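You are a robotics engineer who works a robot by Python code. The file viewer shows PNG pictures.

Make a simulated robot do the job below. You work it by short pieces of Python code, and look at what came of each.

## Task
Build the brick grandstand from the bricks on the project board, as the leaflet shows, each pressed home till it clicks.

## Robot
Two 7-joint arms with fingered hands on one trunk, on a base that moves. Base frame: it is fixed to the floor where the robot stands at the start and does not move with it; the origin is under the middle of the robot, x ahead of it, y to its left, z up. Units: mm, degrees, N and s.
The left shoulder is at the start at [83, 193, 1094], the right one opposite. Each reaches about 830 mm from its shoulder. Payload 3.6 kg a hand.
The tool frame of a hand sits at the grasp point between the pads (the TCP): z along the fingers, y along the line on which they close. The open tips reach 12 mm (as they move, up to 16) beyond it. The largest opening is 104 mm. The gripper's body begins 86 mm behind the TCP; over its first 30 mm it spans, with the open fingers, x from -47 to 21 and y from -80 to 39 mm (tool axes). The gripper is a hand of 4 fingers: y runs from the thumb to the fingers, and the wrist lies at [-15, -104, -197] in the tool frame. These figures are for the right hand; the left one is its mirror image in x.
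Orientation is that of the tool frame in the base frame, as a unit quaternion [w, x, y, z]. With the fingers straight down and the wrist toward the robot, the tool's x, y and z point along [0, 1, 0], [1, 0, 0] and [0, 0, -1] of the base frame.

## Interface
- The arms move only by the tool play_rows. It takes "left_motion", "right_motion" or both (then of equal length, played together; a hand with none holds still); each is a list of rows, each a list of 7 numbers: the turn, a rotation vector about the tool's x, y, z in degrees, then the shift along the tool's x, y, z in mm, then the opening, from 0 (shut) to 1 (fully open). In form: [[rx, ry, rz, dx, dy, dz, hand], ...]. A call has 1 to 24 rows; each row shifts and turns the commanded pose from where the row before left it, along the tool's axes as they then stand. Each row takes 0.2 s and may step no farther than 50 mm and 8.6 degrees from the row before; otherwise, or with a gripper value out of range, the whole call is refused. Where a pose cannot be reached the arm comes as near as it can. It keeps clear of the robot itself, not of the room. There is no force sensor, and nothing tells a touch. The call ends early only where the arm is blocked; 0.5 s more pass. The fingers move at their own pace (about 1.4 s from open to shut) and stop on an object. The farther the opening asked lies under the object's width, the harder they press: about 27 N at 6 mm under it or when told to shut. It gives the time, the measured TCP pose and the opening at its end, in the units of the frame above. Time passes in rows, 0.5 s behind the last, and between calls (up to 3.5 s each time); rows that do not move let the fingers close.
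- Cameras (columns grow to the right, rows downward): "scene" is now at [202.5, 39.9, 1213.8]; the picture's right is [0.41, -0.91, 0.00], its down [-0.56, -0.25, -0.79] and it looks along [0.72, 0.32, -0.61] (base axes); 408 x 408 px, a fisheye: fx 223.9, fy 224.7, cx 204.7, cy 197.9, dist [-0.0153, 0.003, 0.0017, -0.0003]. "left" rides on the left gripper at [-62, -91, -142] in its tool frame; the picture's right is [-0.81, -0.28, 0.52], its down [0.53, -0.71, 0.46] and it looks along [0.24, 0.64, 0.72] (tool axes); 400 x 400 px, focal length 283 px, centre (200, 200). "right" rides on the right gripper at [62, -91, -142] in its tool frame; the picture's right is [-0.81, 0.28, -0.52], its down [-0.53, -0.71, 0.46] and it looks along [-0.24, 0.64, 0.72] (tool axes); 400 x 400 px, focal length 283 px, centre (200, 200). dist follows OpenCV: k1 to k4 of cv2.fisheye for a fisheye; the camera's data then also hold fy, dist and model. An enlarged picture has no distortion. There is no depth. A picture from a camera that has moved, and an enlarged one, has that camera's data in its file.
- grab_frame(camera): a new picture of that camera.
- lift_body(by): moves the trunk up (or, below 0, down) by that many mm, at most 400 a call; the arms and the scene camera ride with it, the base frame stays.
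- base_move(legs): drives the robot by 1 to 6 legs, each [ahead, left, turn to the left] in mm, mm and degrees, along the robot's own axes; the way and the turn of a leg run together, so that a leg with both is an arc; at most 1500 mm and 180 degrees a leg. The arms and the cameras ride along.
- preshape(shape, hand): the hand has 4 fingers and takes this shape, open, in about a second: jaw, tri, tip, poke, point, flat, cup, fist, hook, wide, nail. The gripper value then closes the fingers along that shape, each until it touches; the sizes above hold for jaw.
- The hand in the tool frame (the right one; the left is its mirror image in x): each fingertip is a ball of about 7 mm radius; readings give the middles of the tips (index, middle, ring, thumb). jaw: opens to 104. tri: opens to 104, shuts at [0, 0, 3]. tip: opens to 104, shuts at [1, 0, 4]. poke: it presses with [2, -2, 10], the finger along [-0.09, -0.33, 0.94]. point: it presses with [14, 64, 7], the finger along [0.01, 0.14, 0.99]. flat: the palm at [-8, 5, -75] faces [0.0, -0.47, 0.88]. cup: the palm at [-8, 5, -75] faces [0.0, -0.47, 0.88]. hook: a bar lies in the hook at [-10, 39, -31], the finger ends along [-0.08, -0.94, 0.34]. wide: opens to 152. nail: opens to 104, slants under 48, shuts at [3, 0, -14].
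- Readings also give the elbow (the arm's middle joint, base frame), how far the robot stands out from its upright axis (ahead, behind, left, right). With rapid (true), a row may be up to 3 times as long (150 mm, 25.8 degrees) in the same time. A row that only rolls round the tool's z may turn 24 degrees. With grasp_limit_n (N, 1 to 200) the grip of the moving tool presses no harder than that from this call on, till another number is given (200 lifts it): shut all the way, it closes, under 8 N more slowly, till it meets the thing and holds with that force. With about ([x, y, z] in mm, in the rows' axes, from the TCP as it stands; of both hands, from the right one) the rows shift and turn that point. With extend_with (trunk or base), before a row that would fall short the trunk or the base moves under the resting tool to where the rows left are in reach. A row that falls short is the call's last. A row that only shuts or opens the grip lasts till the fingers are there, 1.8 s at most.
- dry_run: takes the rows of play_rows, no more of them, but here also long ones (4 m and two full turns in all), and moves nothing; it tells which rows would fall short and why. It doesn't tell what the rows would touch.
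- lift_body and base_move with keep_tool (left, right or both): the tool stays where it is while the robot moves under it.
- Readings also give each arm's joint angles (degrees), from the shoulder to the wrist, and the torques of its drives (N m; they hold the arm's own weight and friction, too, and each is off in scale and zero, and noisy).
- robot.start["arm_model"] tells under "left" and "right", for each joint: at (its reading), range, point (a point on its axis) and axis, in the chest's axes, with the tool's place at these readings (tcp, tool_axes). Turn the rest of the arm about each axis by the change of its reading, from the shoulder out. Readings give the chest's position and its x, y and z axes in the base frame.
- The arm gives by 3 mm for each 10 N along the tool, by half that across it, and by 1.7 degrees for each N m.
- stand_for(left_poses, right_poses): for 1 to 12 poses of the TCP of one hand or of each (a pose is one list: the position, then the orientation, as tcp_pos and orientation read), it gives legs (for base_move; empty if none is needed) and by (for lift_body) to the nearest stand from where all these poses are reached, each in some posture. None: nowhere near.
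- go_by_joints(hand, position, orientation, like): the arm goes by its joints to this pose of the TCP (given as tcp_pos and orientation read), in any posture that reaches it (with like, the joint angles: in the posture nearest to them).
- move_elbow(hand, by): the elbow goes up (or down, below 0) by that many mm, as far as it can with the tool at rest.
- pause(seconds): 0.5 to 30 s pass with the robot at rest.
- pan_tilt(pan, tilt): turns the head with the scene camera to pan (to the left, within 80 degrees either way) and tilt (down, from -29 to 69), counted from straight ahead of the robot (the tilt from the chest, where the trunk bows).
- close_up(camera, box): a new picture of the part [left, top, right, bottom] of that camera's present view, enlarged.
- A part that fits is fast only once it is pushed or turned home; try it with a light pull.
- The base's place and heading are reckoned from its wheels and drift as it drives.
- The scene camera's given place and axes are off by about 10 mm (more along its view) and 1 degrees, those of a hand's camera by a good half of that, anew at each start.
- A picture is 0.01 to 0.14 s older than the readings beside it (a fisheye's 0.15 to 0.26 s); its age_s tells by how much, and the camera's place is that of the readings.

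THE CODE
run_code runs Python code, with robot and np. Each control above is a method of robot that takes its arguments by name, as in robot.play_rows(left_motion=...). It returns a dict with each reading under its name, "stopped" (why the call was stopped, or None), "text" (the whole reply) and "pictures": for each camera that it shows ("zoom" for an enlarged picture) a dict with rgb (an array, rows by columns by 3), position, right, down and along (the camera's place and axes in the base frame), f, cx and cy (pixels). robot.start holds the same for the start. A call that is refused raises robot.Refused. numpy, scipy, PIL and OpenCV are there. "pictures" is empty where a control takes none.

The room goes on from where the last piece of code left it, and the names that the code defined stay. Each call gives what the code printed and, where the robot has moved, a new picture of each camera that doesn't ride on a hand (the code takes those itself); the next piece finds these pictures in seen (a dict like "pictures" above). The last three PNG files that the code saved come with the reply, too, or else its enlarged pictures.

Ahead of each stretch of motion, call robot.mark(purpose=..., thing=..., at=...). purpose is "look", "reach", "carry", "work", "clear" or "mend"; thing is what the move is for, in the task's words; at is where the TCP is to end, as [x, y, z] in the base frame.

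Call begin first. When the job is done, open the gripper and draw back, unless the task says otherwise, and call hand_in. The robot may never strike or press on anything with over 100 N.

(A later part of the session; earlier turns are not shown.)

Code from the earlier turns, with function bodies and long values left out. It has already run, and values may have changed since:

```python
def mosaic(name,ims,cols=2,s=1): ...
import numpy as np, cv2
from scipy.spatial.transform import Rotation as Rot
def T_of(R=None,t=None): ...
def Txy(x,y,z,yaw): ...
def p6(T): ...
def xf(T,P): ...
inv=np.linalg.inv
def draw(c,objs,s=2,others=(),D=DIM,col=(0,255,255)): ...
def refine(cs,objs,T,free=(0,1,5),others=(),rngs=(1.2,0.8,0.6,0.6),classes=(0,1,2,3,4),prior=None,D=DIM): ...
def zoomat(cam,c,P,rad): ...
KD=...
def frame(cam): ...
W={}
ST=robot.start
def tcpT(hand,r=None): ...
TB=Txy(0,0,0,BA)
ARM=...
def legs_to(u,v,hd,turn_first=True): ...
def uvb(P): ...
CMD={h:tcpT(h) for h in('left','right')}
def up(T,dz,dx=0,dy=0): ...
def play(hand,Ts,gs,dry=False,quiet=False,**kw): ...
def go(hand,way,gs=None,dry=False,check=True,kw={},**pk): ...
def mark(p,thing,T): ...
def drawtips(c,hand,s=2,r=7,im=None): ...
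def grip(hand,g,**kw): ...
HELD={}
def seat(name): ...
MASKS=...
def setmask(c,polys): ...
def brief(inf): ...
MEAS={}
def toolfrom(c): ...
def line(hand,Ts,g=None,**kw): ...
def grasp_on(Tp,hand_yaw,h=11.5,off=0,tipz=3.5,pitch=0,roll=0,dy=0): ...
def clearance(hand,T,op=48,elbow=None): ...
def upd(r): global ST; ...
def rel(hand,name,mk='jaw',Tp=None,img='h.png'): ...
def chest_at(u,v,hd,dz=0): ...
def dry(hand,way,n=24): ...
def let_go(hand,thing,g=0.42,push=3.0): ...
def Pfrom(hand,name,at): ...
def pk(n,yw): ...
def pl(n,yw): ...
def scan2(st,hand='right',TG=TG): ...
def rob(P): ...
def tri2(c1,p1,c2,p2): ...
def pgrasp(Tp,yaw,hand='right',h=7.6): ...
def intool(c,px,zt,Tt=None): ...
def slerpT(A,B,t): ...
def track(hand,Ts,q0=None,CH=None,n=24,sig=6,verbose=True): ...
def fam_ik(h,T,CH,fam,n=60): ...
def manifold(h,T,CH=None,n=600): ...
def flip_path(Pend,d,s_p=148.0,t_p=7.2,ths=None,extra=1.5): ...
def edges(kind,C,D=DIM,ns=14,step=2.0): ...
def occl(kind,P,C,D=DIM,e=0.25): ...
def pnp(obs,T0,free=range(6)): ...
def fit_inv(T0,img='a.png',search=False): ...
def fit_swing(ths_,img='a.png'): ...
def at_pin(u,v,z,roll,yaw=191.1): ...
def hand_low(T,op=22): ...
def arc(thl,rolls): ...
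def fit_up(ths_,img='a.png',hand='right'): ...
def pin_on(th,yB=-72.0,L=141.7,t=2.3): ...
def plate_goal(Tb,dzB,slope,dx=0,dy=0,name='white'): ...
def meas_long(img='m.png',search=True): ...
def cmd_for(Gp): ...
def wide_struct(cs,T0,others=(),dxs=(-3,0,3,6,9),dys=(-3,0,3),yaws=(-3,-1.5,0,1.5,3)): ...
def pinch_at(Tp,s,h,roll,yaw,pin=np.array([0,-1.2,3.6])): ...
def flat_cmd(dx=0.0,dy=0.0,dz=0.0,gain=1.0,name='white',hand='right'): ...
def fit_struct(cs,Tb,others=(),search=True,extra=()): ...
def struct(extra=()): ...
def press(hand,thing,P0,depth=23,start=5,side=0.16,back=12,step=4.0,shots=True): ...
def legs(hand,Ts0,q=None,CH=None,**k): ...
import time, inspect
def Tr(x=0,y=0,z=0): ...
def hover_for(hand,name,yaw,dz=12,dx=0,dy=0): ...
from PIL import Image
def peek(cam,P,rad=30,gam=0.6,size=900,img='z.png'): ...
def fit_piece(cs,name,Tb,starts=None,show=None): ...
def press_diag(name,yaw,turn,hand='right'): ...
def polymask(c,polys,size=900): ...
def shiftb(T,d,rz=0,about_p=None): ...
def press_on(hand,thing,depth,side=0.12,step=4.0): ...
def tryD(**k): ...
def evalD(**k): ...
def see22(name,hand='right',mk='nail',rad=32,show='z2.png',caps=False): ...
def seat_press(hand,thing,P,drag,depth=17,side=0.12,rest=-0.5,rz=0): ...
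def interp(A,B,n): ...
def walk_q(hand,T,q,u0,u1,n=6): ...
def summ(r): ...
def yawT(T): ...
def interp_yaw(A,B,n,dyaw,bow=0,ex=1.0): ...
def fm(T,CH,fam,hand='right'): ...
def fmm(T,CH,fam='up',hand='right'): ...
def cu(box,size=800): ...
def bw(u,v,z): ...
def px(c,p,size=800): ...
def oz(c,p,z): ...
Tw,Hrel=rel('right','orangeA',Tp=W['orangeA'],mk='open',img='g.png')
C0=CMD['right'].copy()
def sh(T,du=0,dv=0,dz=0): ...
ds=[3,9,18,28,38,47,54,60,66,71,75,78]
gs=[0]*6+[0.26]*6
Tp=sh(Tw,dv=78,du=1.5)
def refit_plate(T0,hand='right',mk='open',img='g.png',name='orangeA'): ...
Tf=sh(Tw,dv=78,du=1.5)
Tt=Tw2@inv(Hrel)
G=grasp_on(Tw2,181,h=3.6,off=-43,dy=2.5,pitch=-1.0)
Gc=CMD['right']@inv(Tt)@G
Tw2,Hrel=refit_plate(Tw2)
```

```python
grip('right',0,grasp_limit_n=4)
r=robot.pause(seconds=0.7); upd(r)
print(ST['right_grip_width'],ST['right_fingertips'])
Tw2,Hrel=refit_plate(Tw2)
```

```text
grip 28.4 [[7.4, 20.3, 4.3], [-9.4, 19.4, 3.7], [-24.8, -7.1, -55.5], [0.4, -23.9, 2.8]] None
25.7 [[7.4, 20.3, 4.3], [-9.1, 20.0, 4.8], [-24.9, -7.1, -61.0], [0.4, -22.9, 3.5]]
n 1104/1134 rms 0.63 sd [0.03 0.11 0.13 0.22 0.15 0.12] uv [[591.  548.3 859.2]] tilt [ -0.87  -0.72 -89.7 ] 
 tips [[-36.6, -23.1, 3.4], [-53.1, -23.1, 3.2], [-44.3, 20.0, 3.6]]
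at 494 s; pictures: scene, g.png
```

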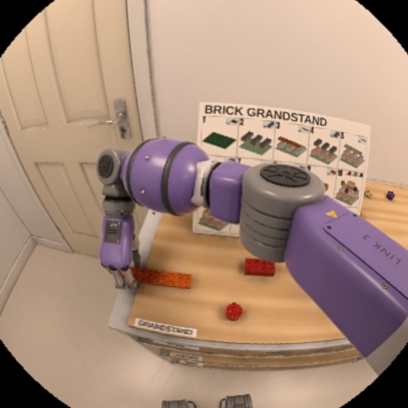

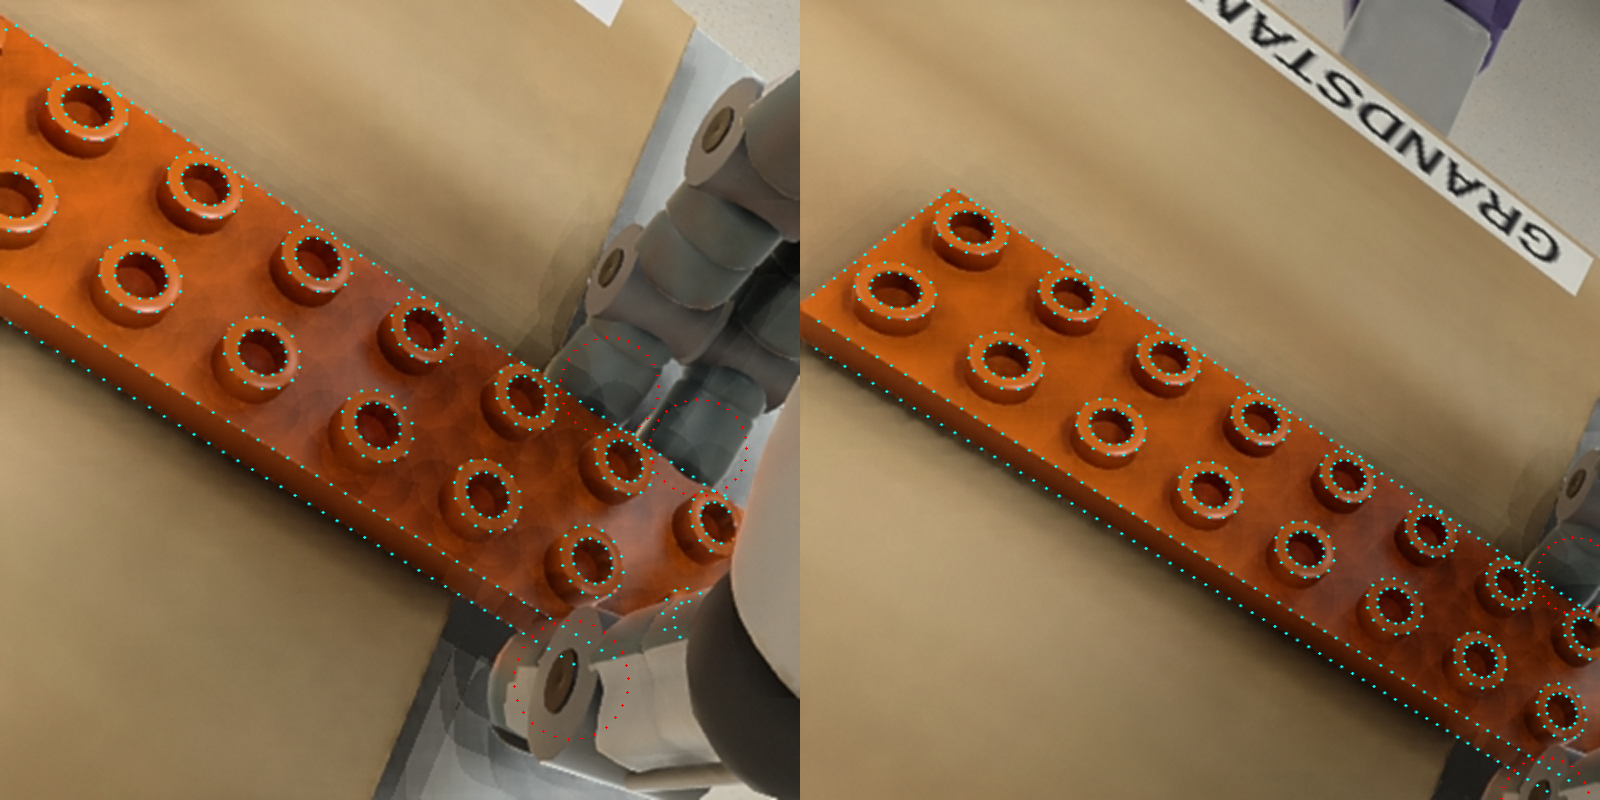

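```python
HELD['right']=('orangeA',Hrel.copy())
H6=hover_for('right','orangeA',6,14)
mark('carry','orange 2x10 plate',H6)
C0=CMD['right'].copy()
line('right',[sh(C0,dz=2),sh(C0,dz=6),sh(C0,dz=11),sh(C0,dz=15,dv=-6),sh(C0,dz=17,dv=-20),sh(C0,dz=18,dv=-38),sh(C0,dz=18,dv=-50)])
Tw2,H2=refit_plate(tcpT('right')@Hrel)
print('moved in hand',np.round(p6(inv(Hrel)@H2),2))
```

```text
right t 495.9 uv [589.36 543.21 884.3 ] meas-cmd(tool) [-1.38 -2.74 -0.55 -0.02 -0.13 -0.15] w 25.0 q [105.4, 2.5, -88.3, 67.0, 114.8, -96.0, -104.2] elb [ 601.  287. 1106.] chest z 1181.7
n 1118/1156 rms 0.52 sd [0.03 0.11 0.13 0.22 0.15 0.11] uv [[590.4 499.2 877.1]] tilt [  1.52   1.39 -90.88] 
 tips [[-36.4, -23.4, 3.9], [-53.1, -22.9, 3.9], [-44.5, 20.9, 4.1]]
moved in hand [ 0.06 -0.36 -2.28  0.11  2.75 -1.09]
at 496 s; pictures: scene, g.png
```

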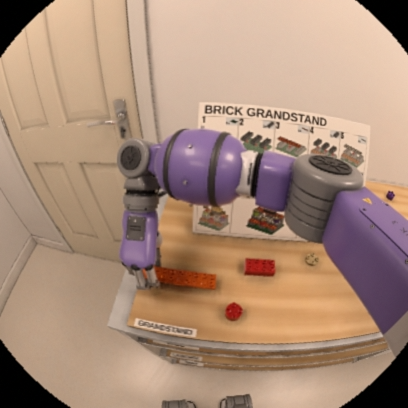

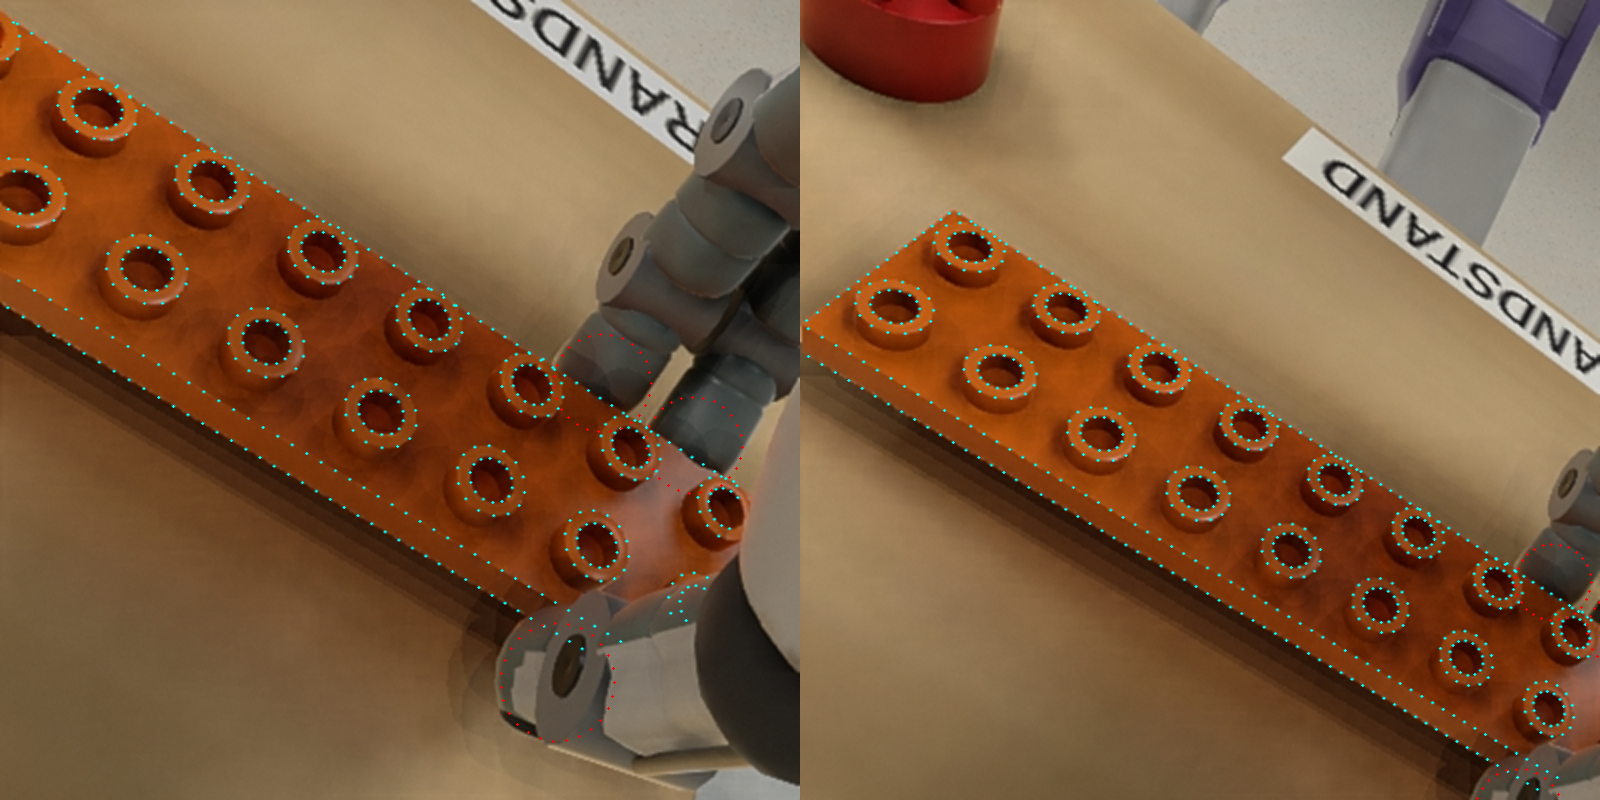

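```python
Tw3,H3=refit_plate(Tw2)
print('creep',np.round(p6(inv(H2)@H3),2))
HELD['right']=('orangeA',H3.copy())
H6=hover_for('right','orangeA',6,16)
C0=CMD['right'].copy()
print(np.round(uvb(H6[:3,3]),1),yawT(H6),yawT(C0))
dyaw=(yawT(H6)-yawT(C0))%360-360
A=C0.copy(); A[2,3]=H6[2,3]+12; A=sh(A,dv=-60)
Ts=[slerpT(C0,A,t) for t in (0.1,0.3,0.6,1.0)]
Tm=interp_yaw(A,up(H6,12),30,dyaw,bow=0,ex=1.3)
r2=track('right',Ts+Tm+[H6])
for T in Tm[::3]:
    P=T@H3; e=[uvb((P@np.array([x,0,0,1.]))[:3])[0] for x in (80,-80)]
    print(np.round(yawT(T)),np.round(e[0]),np.round(e[1]),clearance('right',T,op=30))
```

```text
n 1088/1126 rms 0.52 sd [0.03 0.11 0.14 0.22 0.15 0.11] uv [[590.4 499.2 877. ]] tilt [  1.5    1.37 -90.87] 
 tips [[-36.4, -23.4, 4.0], [-53.0, -22.9, 4.0], [-44.5, 20.9, 4.1]]
creep [-0.   -0.01 -0.03  0.   -0.03  0.01]
[[ 600.9 -320.   948.1]] 8.11457108206279 -178.75567537743657
  m 25 step 9 err 0.0 [ 112.    4.  -97.   70.  124.  -90. -106.] [ 607.  281. 1136.]
  m 28 step 6 err 0.0 [ 126.   20. -104.   89.  135.  -87. -105.] [ 615.  196. 1209.]
  m 30 step 5 err 0.0 [ 129.   42. -108.  105.  134.  -82.  -99.] [ 583.   75. 1213.]
  m 30 step 6 err 0.0 [ 137.   65. -117.  112.  133.  -81.  -96.] [ 506.  -24. 1211.]
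  m 29 step 5 err 0.0 [ 141.   87. -117.  109.  128.  -86.  -91.] [ 411.  -83. 1177.]
  m 26 step 4 err 0.0 [ 130.  101. -103.   99.  126.  -89.  -88.] [ 340.  -99. 1160.]
  m 31 step 4 err 0.0 [116. 107. -92.  83. 129. -84. -87.] [ 306. -102. 1174.]
  m 30 step 5 err 0.0 [109. 107. -90.  64. 134. -78. -82.] [ 306. -102. 1182.]
  m 30 step 8 err 0.0 [113.  99. -94.  37. 134. -74. -73.] [ 345.  -99. 1172.]
  m 21 step 7 err 0.0 [ 119.   94. -106.   23.  141.  -73.  -75.] [ 376.  -93. 1165.]
  min margin 21, max step 13, max err 0.0
179.0 [584. 331. 949.] [592. 490. 953.] {'panel': (128, 'cam'), 'strut': (144, 'cam'), 'wall': (292, 'wrist')}
169.0 [563. 253. 950.] [600. 409. 953.] {'panel': (125, 'wrist'), 'strut': (145, 'thumb'), 'wall': (289, 'wrist')}
155.0 [537. 182. 950.] [609. 325. 953.] {'panel': (125, 'wrist'), 'strut': (181, 'cam'), 'wall': (292, 'wrist')}
140.0 [510. 120. 950.] [618. 239. 953.] {'panel': (124, 'thumb'), 'strut': (151, 'thumb'), 'wall': (302, 'wrist')}
123.0 [488.  68. 951.] [625. 150. 953.] {'panel': (124, 'thumb'), 'strut': (148, 'thumb'), 'wall': (320, 'wrist')}
105.0 [473.  23. 951.] [630.  59. 953.] {'panel': (131, 'thumb'), 'strut': (168, 'finger'), 'wall': (347, 'wrist')}
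86.0 [472. -15. 951.] [630. -33. 953.] {'panel': (137, 'ring'), 'strut': (197, 'ring'), 'wall': (378, 'wrist')}
66.0 [484. -54. 952.] [ 627. -125.  953.] {'panel': (184, 'ring'), 'strut': (259, 'ring'), 'wall': (374, 'palm')}
45.0 [512. -97. 952.] [ 620. -215.  953.] {'panel': (249, 'finger'), 'strut': (329, 'finger'), 'wall': (369, 'ring')}
23.0 [ 552. -151.  952.] [ 609. -301.  952.] {'panel': (325, 'finger'), 'strut': (406, 'finger'), 'wall': (369, 'ring')}
at 496 s; pictures: g.png
```

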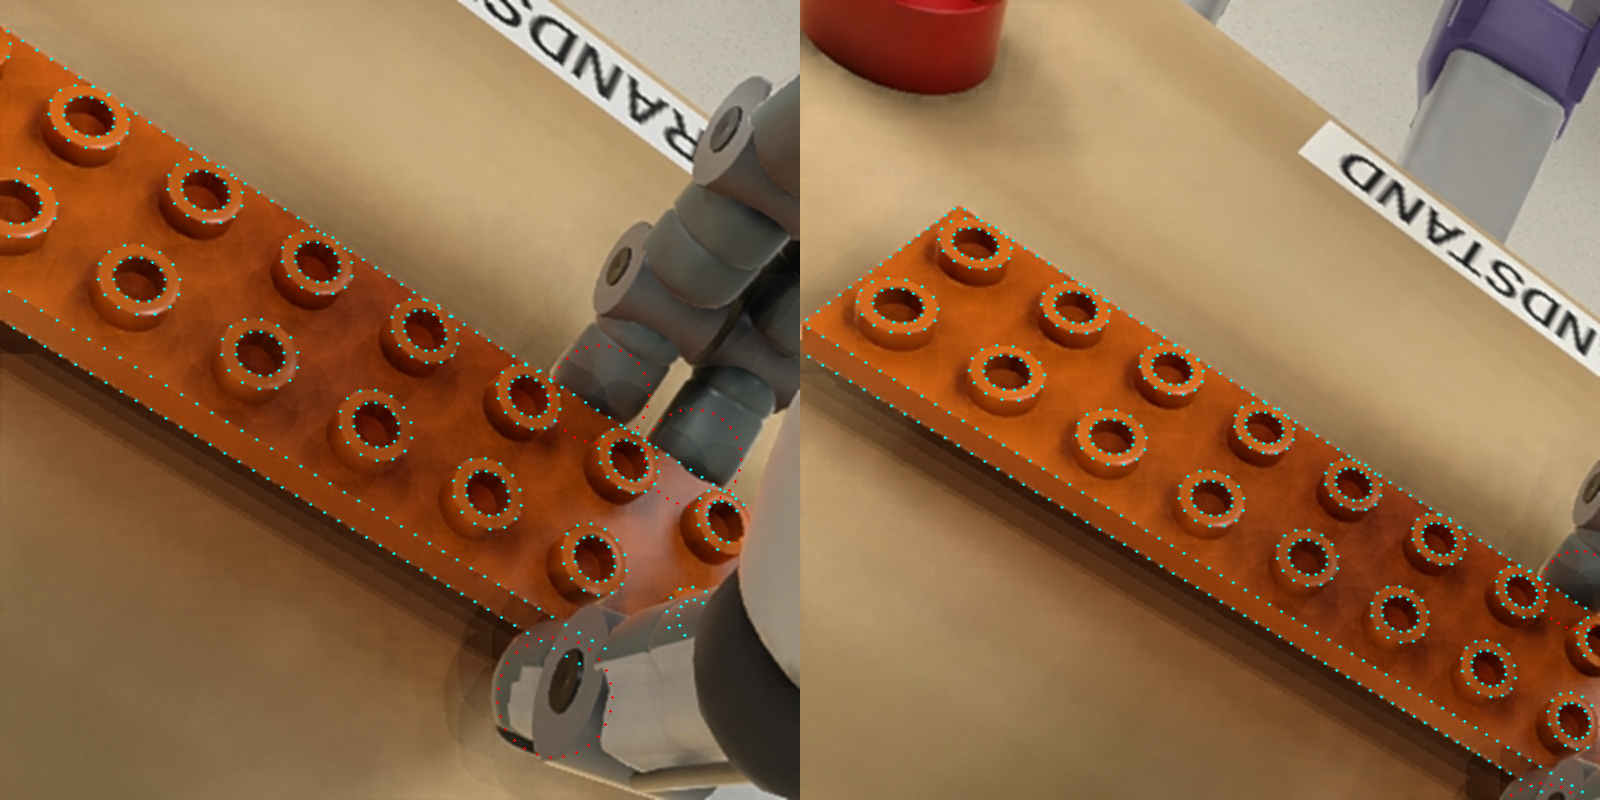

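```python
print(np.round(r2[-1][3]),r2[-1][0],np.round(r2[-2][3]),ARM['right']['rg'] if 'right' in ARM else ARM.keys())
P6=hover_for('right','orangeA',6,0)
d=dry('right',Ts+Tm+[H6,P6])
for v in (388,360,325,280):
    print(v,[ (int(x[0]),np.round(x[1]).tolist()) for x in (fam_ik('right',P6,chest_at(196,v,12),'up'),)])
```

```text
[ 119.   94. -106.   23.  141.  -73.  -75.] 20.820428623423723 [ 119.   94. -100.   24.  134.  -75.  -73.] [[ -66.  170.]
 [ -23.  147.]
 [-147.  147.]
 [   2.  144.]
 [-164.  164.]
 [-115.  115.]
 [-172.  172.]]
every row is in reach
right fingertips at the last pose, as now bent (base frame): [[687.0, -89.0, 930.0], [694.0, -105.0, 929.0], [679.0, -132.0, 994.0], [651.0, -115.0, 930.0]]
388 [(9, [63.0, 87.0, -62.0, 11.0, 154.0, -76.0, -81.0])]
360 [(37, [132.0, 104.0, -109.0, 44.0, 126.0, -66.0, -65.0])]
325 [(36, [118.0, 110.0, -101.0, 61.0, 127.0, -57.0, -57.0])]
280 [(31, [103.0, 116.0, -95.0, 78.0, 132.0, -46.0, -52.0])]
at 496 s; pictures: scene
```

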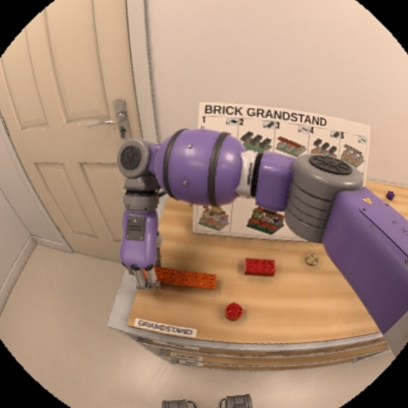

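```python
mark('carry','orange 2x10 plate',H6)
go('right',[sh(C0,dz=24,dv=-20)],vmax=10,check=False)
L=legs_to(196,335,12); print(L)
r=robot.base_move(legs=L); upd(r); print(r['stopped'],r['robot x, y, heading'])
for h in ('left','right'): CMD[h]=tcpT(h)
Tw3,H4=refit_plate(tcpT('right')@H3)
print('moved in hand',np.round(p6(inv(H3)@H4),2))
```

```text
right t 497.5 uv [589.78 523.25 908.9 ] meas-cmd(tool) [-1.42 -3.16 -1.16 -0.11 -0.06 -0.15] w 25.0 q [106.8, 6.9, -86.4, 73.3, 116.1, -97.4, -101.4] elb [ 607.  268. 1112.] chest z 1181.7
[[-13.819226017500966, -45.0171906939982, 0.0]]
None [77.2, 387.6, 30.2]
n 1081/1115 rms 0.52 sd [0.03 0.11 0.13 0.22 0.15 0.11] uv [[587.5 431.3 899. ]] tilt [  1.23   1.74 -89.88] 
 tips [[-36.4, -23.4, 3.9], [-53.1, -22.7, 3.9], [-45.3, 20.5, 3.5]]
moved in hand [-0.32  0.55 -0.18 -0.42  0.08  0.85]
at 499 s; pictures: scene, g.png
```

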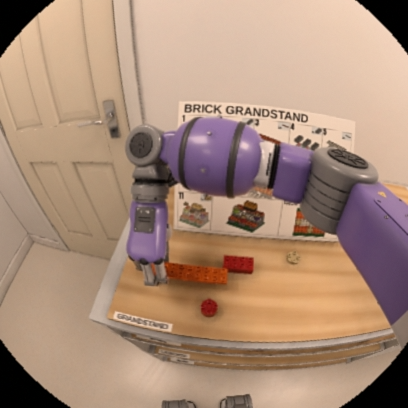

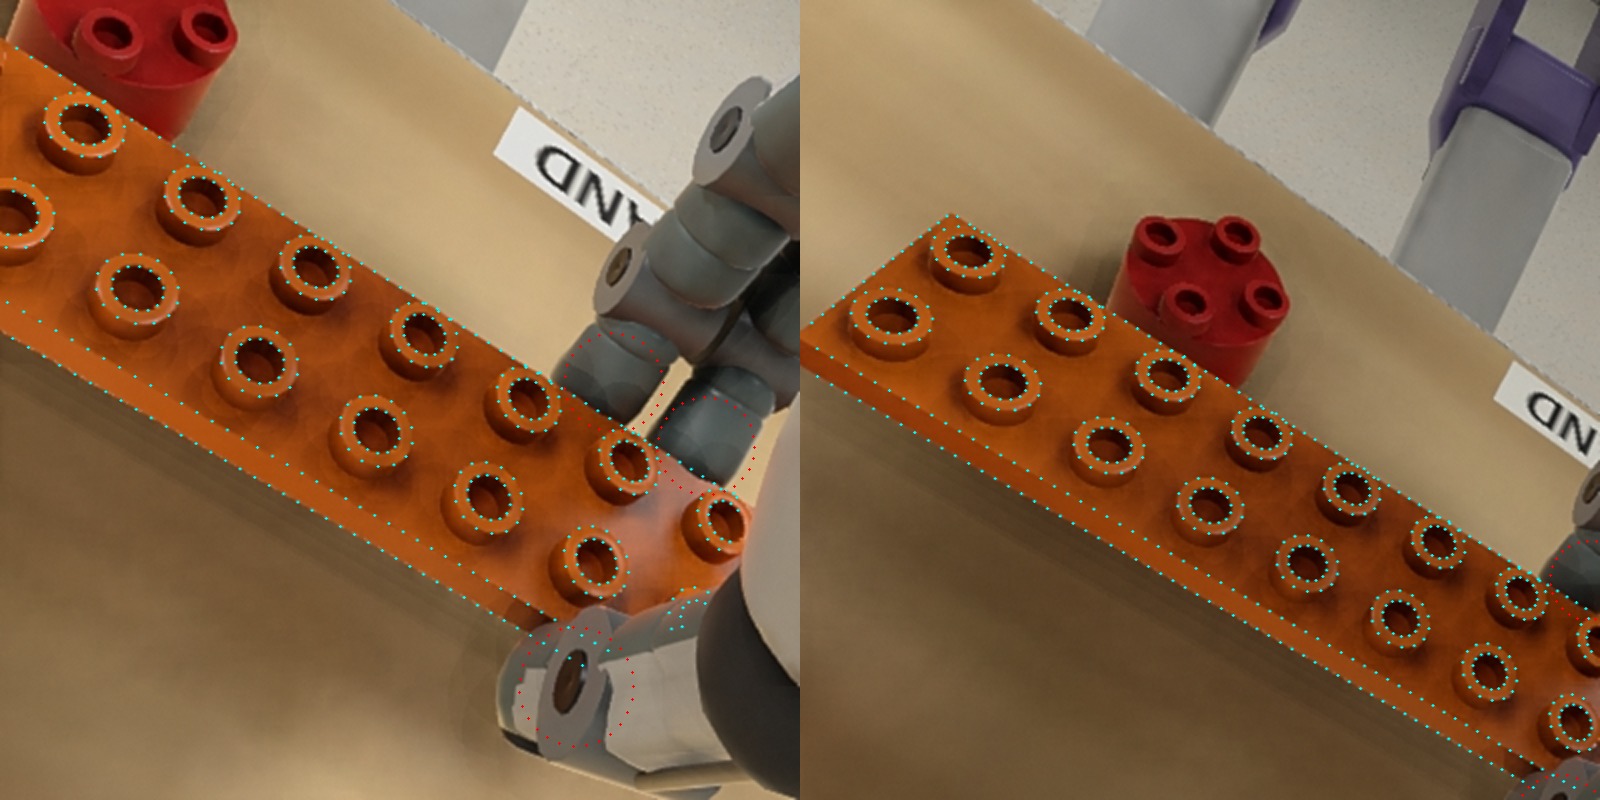

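```python
HELD['right']=('orangeA',H4.copy())
H6=hover_for('right','orangeA',6,17)
C0=CMD['right'].copy(); dyaw=(yawT(H6)-yawT(C0))%360-360
w=np.array([0.35,0.7]+[1]*19+[0.8,0.5,0.25]); s=np.cumsum(w)/w.sum()
Tm=[]
for t in s:
    Rz=Rot.from_euler('z',dyaw*t,degrees=True).as_matrix(); Rb=Rot.from_euler('z',dyaw*(t-1),degrees=True).as_matrix()
    a=np.eye(4); a[:3,:3]=Rz@C0[:3,:3]; b=np.eye(4); b[:3,:3]=Rb@H6[:3,:3]
    T=slerpT(a,b,t); T[:3,3]=C0[:3,3]*(1-t)+H6[:3,3]*t+TB[:3,0]*25*np.sin(np.pi*t)
    T[2,3]=C0[2,3]+(H6[2,3]+10-C0[2,3])*min(1,t/0.55)-10*max(0,(t-0.85)/0.15)
    Tm.append(T)
print(dyaw,dyaw*w.max()/w.sum(), min(clearance('right',T,op=30)['panel'][0] for T in Tm))
r2=track('right',Tm,verbose=False); print(summ(r2),np.round(r2[-1][3]))
ok=play('right',Tm,[0]*24,dry=True); print(ok)
```

```text
-174.13064983731192 -8.061604159134811 99
m 25 step 9 err 0.0 [107. 108. -92.  57. 133. -59. -58.]
24 rows: every row is in reach
True
at 499 s; pictures: scene
```

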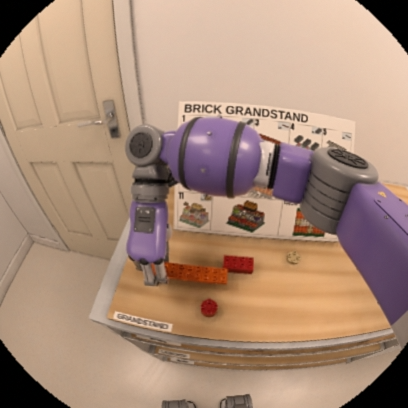

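```python
mark('carry','orange 2x10 plate',H6)
play('right',Tm,[0]*24)
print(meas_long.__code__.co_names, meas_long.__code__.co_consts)
c0=frame('right'); Image.fromarray(cv2.resize(c0['rgb'],(1000,1000),interpolation=cv2.INTER_CUBIC)).save('a.png')
```

```text
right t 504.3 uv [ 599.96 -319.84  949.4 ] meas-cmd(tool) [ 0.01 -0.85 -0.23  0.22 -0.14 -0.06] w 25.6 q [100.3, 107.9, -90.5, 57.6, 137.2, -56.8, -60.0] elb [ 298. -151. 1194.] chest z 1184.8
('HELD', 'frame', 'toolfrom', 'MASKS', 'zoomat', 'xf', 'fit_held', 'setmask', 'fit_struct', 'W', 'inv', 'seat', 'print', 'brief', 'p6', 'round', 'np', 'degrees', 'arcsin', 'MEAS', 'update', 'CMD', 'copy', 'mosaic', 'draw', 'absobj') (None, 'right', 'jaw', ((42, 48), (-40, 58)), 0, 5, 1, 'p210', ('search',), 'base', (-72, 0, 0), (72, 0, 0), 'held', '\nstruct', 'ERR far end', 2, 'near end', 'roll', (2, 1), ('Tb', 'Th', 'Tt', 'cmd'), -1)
at 504 s; pictures: scene, a.png
```

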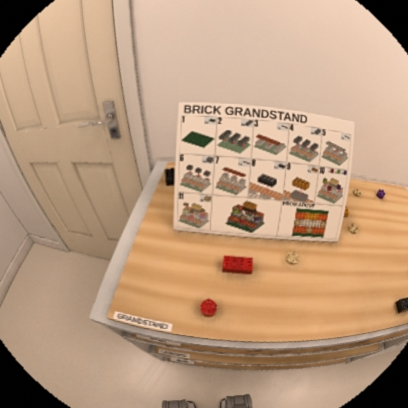

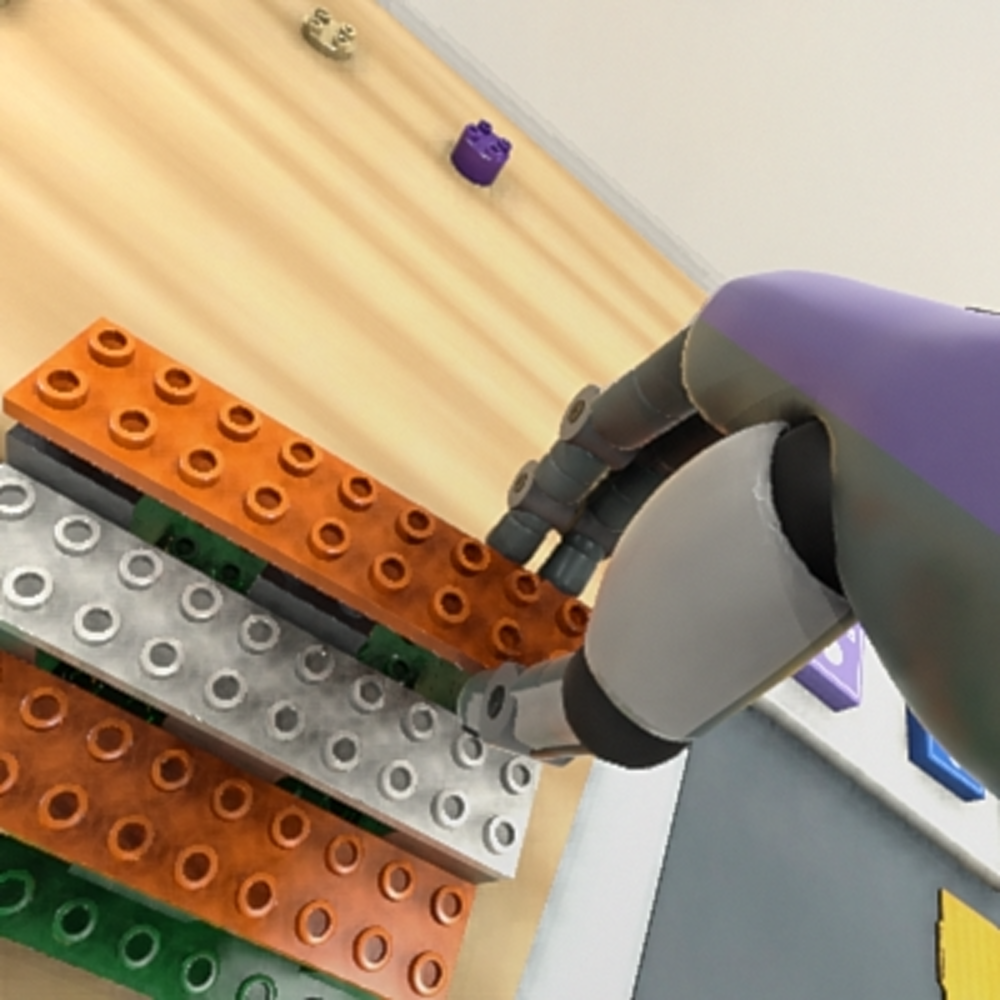

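```python
meas_long()
```

```text
held n 945/955 rms 0.57 sd [0.04 0.13 0.17 0.24 0.18 0.13] [-0.62 -0.23 -1.67  0.74  2.31 -0.38] 
struct n 1032/1126 rms 0.75 sd [0.12 0.08 0.13 0.1  0.12 0.05] [ 3.4   0.17 -1.78 -0.02 -0.17  0.09]
ERR far end [-3.9  -1.45 18.84] near end [-2.75 -1.61 12.14] roll 1.0
at 504 s; pictures: m.png
```

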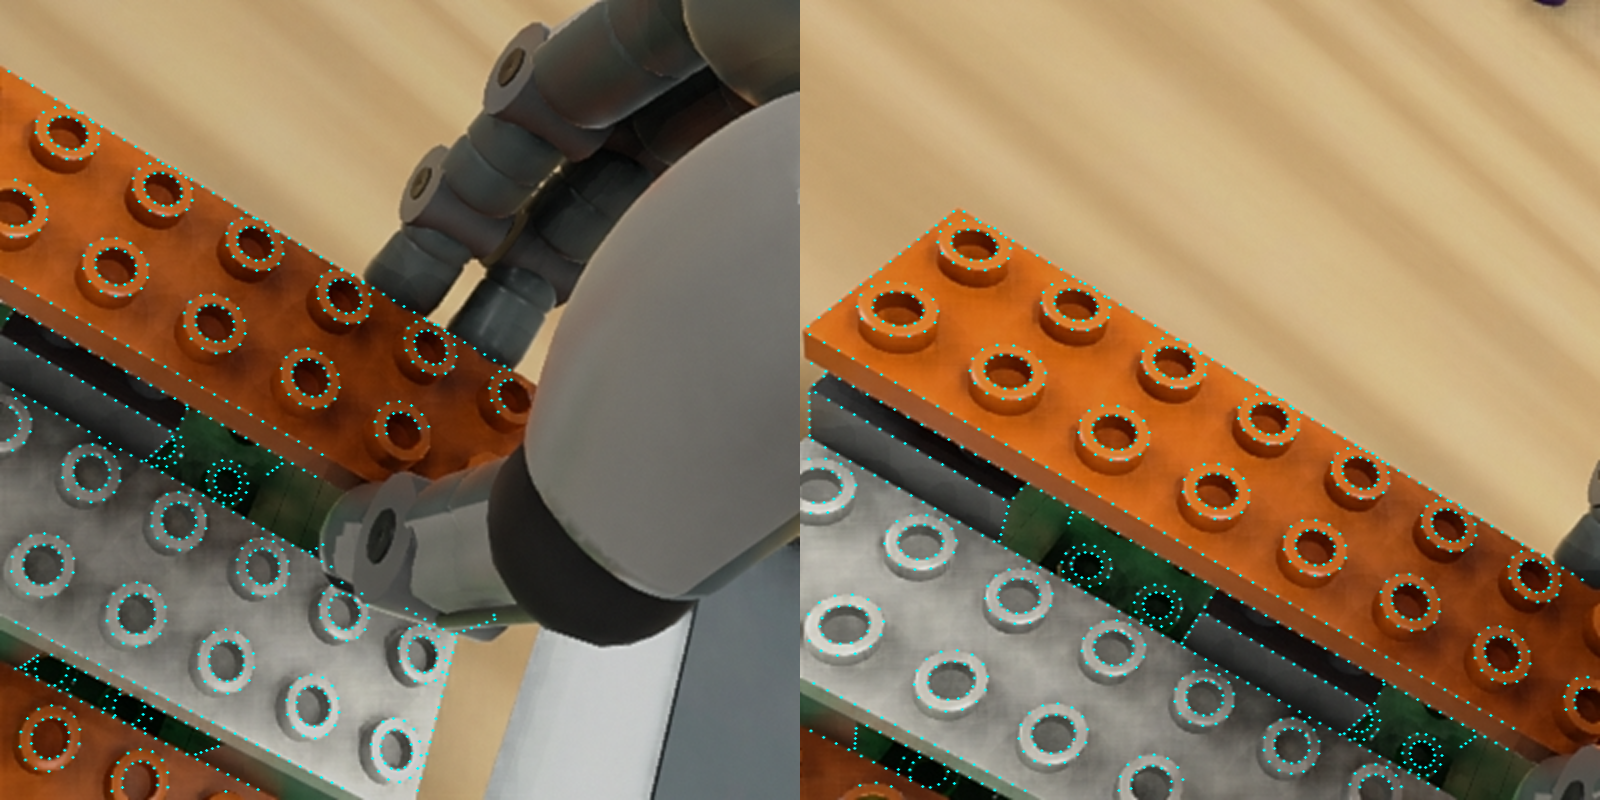

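```python
def Rz4(a):
    T=np.eye(4); T[:3,:3]=Rot.from_euler('z',a,degrees=True).as_matrix(); return T
def aim2(name,dz,b=(0,0),sym=180,r=(0,0,0)):
    Tb,Th,Tt,C=MEAS['Tb'],MEAS['Th'],MEAS['Tt'],MEAS['cmd']
    Rr=np.eye(4); Rr[:3,:3]=Rot.from_rotvec(np.radians(r)).as_matrix()
    S=seat(name); cands=[Tb@Tr(b[0],b[1],dz)@Tr(*S[:3,3])@Rr@Tr(*(-S[:3,3]))@S@Rz4(a) for a in range(0,360,sym)]
    P=max(cands,key=lambda P:np.trace(P[:3,:3].T@Th[:3,:3]))
    return P@inv(Th)@C
A=aim2('orangeA',6.3)
print(np.round(p6(inv(CMD['right'])@A),2))
line('right',[slerpT(CMD['right'],A,t) for t in (0.4,0.8,1)])
meas_long()
```

```text
[ 0.7   3.42 11.2  -1.04  2.64 -0.49]
right t 505.2 uv [ 602.55 -317.43  936.4 ] meas-cmd(tool) [ 0.92 -1.58  1.68  0.08 -0.15  0.07] w 25.6 q [103.0, 105.4, -95.1, 52.9, 142.3, -58.8, -63.6] elb [ 311. -150. 1185.] chest z 1184.8
held n 939/948 rms 0.56 sd [0.04 0.14 0.17 0.24 0.17 0.13] [-0.02  0.06 -0.04  0.01  0.18 -0.09] 
struct n 976/1062 rms 0.78 sd [0.12 0.08 0.12 0.1  0.12 0.05] [ 2.19  0.83 -0.19  0.04 -0.1   0.08]
ERR far end [ 0.1  -0.17  6.09] near end [ 0.53 -0.17  5.71] roll -0.1
at 505 s; pictures: scene, m.png
```

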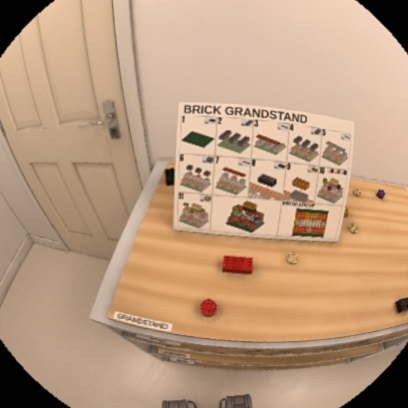

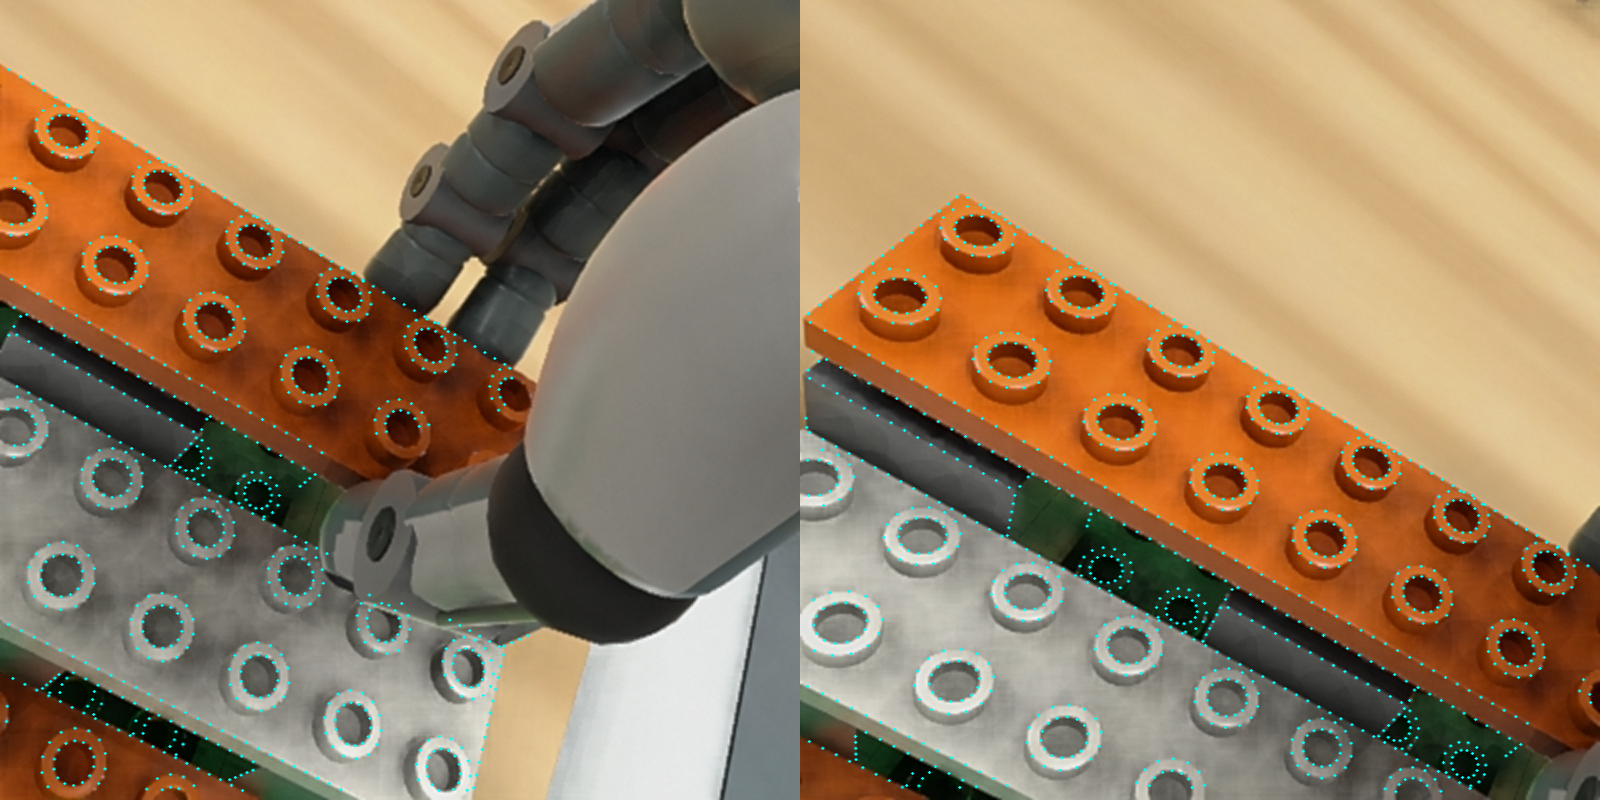

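```python
A=aim2('orangeA',2.0,b=(0,0))
line('right',[slerpT(CMD['right'],A,t) for t in (0.5,1)])
meas_long()
```

```text
right t 505.9 uv [ 603.75 -317.94  933.5 ] meas-cmd(tool) [ 0.17 -0.27  0.54 -0.12  0.17  0.3 ] w 25.6 q [103.3, 104.9, -96.1, 52.0, 143.4, -59.1, -64.2] elb [ 311. -150. 1183.] chest z 1184.8
held n 936/948 rms 0.54 sd [0.04 0.14 0.17 0.24 0.18 0.13] [-0.12  0.07 -0.09  0.06  0.36  0.14] 
struct n 986/1067 rms 0.75 sd [0.12 0.08 0.12 0.1  0.13 0.05] [ 3.83  1.15 -1.72  0.04 -0.18 -0.03]
ERR far end [0.11 0.09 3.64] near end [0.1  0.09 3.51] roll -0.0
at 506 s; pictures: scene, m.png
```

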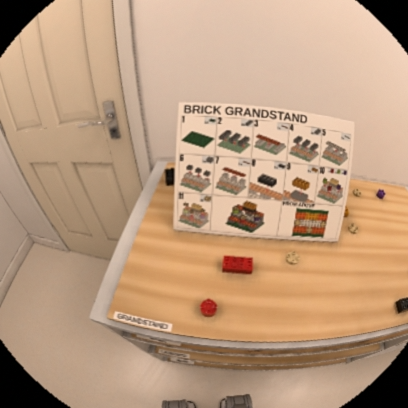

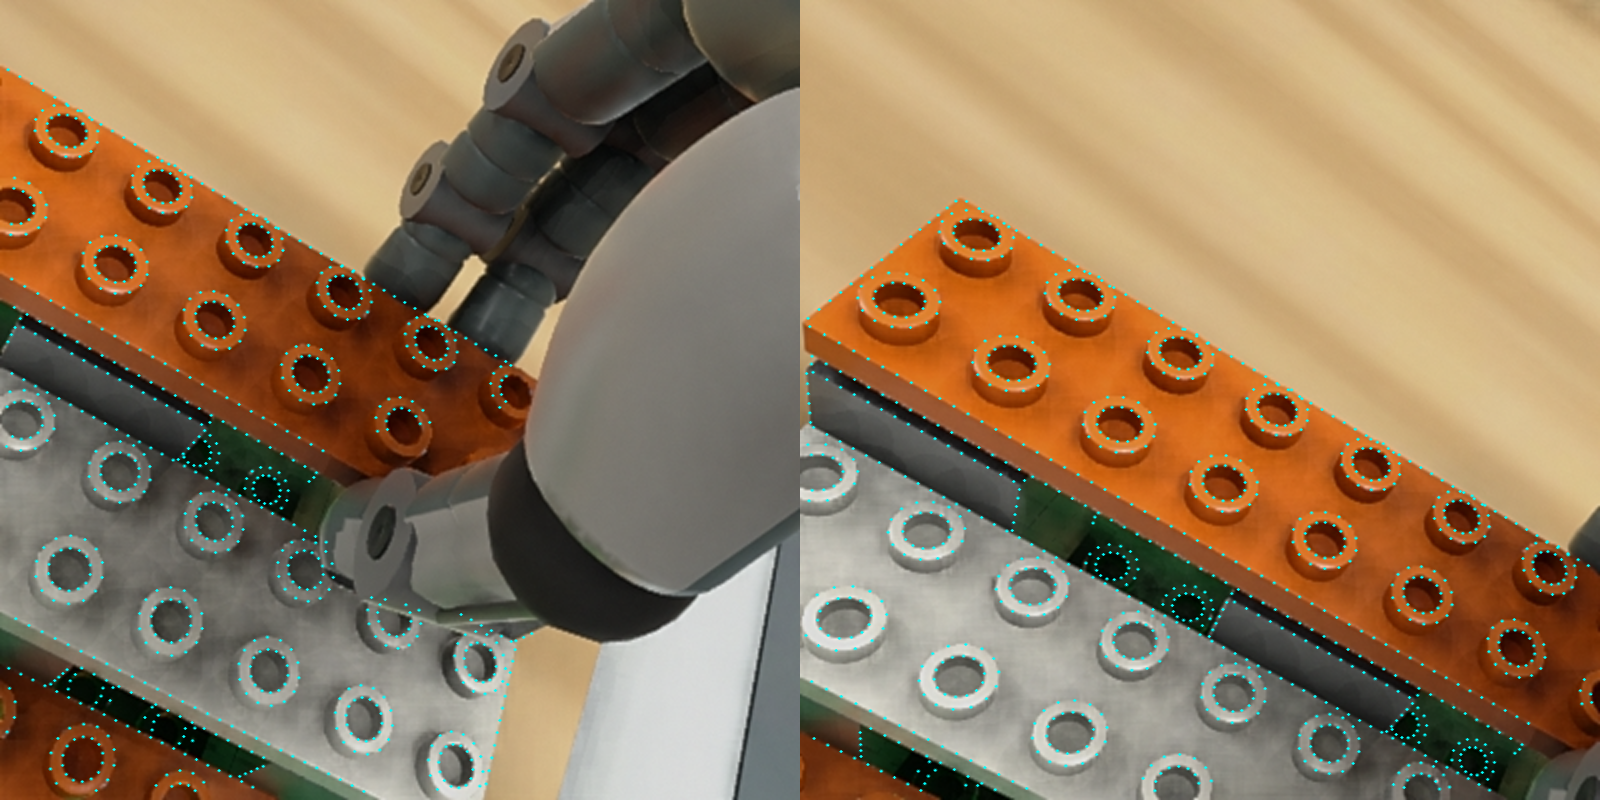

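```python
A=aim2('orangeA',0.8,b=(0,0))
line('right',[slerpT(CMD['right'],A,t) for t in (0.5,1)])
meas_long()
```

```text
right t 506.7 uv [ 602.96 -317.46  931.8 ] meas-cmd(tool) [ 0.92 -0.86 -0.54 -0.2   0.02  0.38] w 26.3 q [103.5, 104.7, -96.7, 51.7, 143.8, -58.9, -64.5] elb [ 311. -147. 1182.] chest z 1184.8
held n 925/938 rms 0.51 sd [0.04 0.14 0.17 0.24 0.18 0.13] [-0.02  0.25  2.5   0.03 -0.36 -0.03] 
struct n 993/1072 rms 0.77 sd [0.12 0.08 0.12 0.1  0.12 0.05] [ 3.95  1.76 -1.35  0.1  -0.16 -0.09]
ERR far end [0.08 0.03 3.1 ] near end [0.12 0.03 3.94] roll -0.0
at 507 s; pictures: scene, m.png
```

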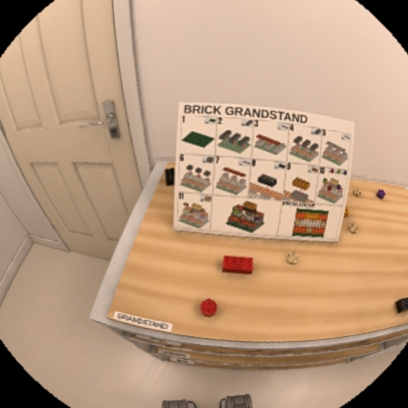

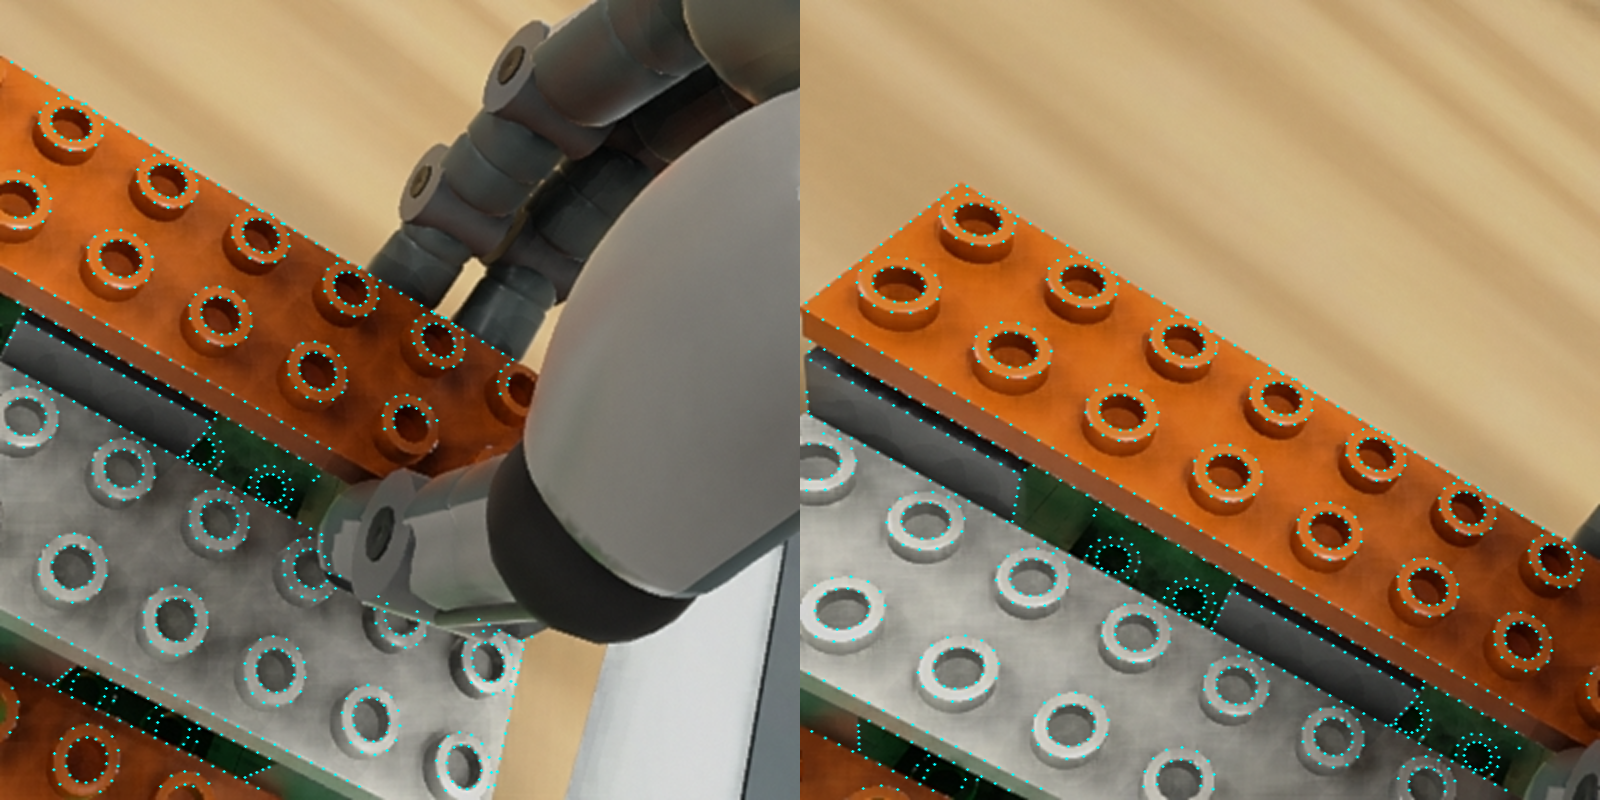

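```python
mark('clear','orange 2x10 plate',up(CMD['right'],45))
grip('right',0.40)
meas_long()
```

```text
grip 40.5 [[9.1, 26.8, 3.4], [-8.7, 27.5, 4.0], [-24.8, -6.5, -55.9], [0.0, -28.4, 3.3]] None
held n 923/935 rms 0.53 sd [0.04 0.14 0.17 0.23 0.18 0.13] [-0.04  0.07  1.52 -0.34 -0.01 -0.03] 
struct n 943/1063 rms 0.77 sd [0.12 0.08 0.12 0.11 0.12 0.06] [ 3.95  1.73 -1.99  0.12 -0.16 -0.08]
ERR far end [0.12 0.05 2.93] near end [0.16 0.04 3.88] roll -0.3
at 508 s; pictures: scene, m.png
```

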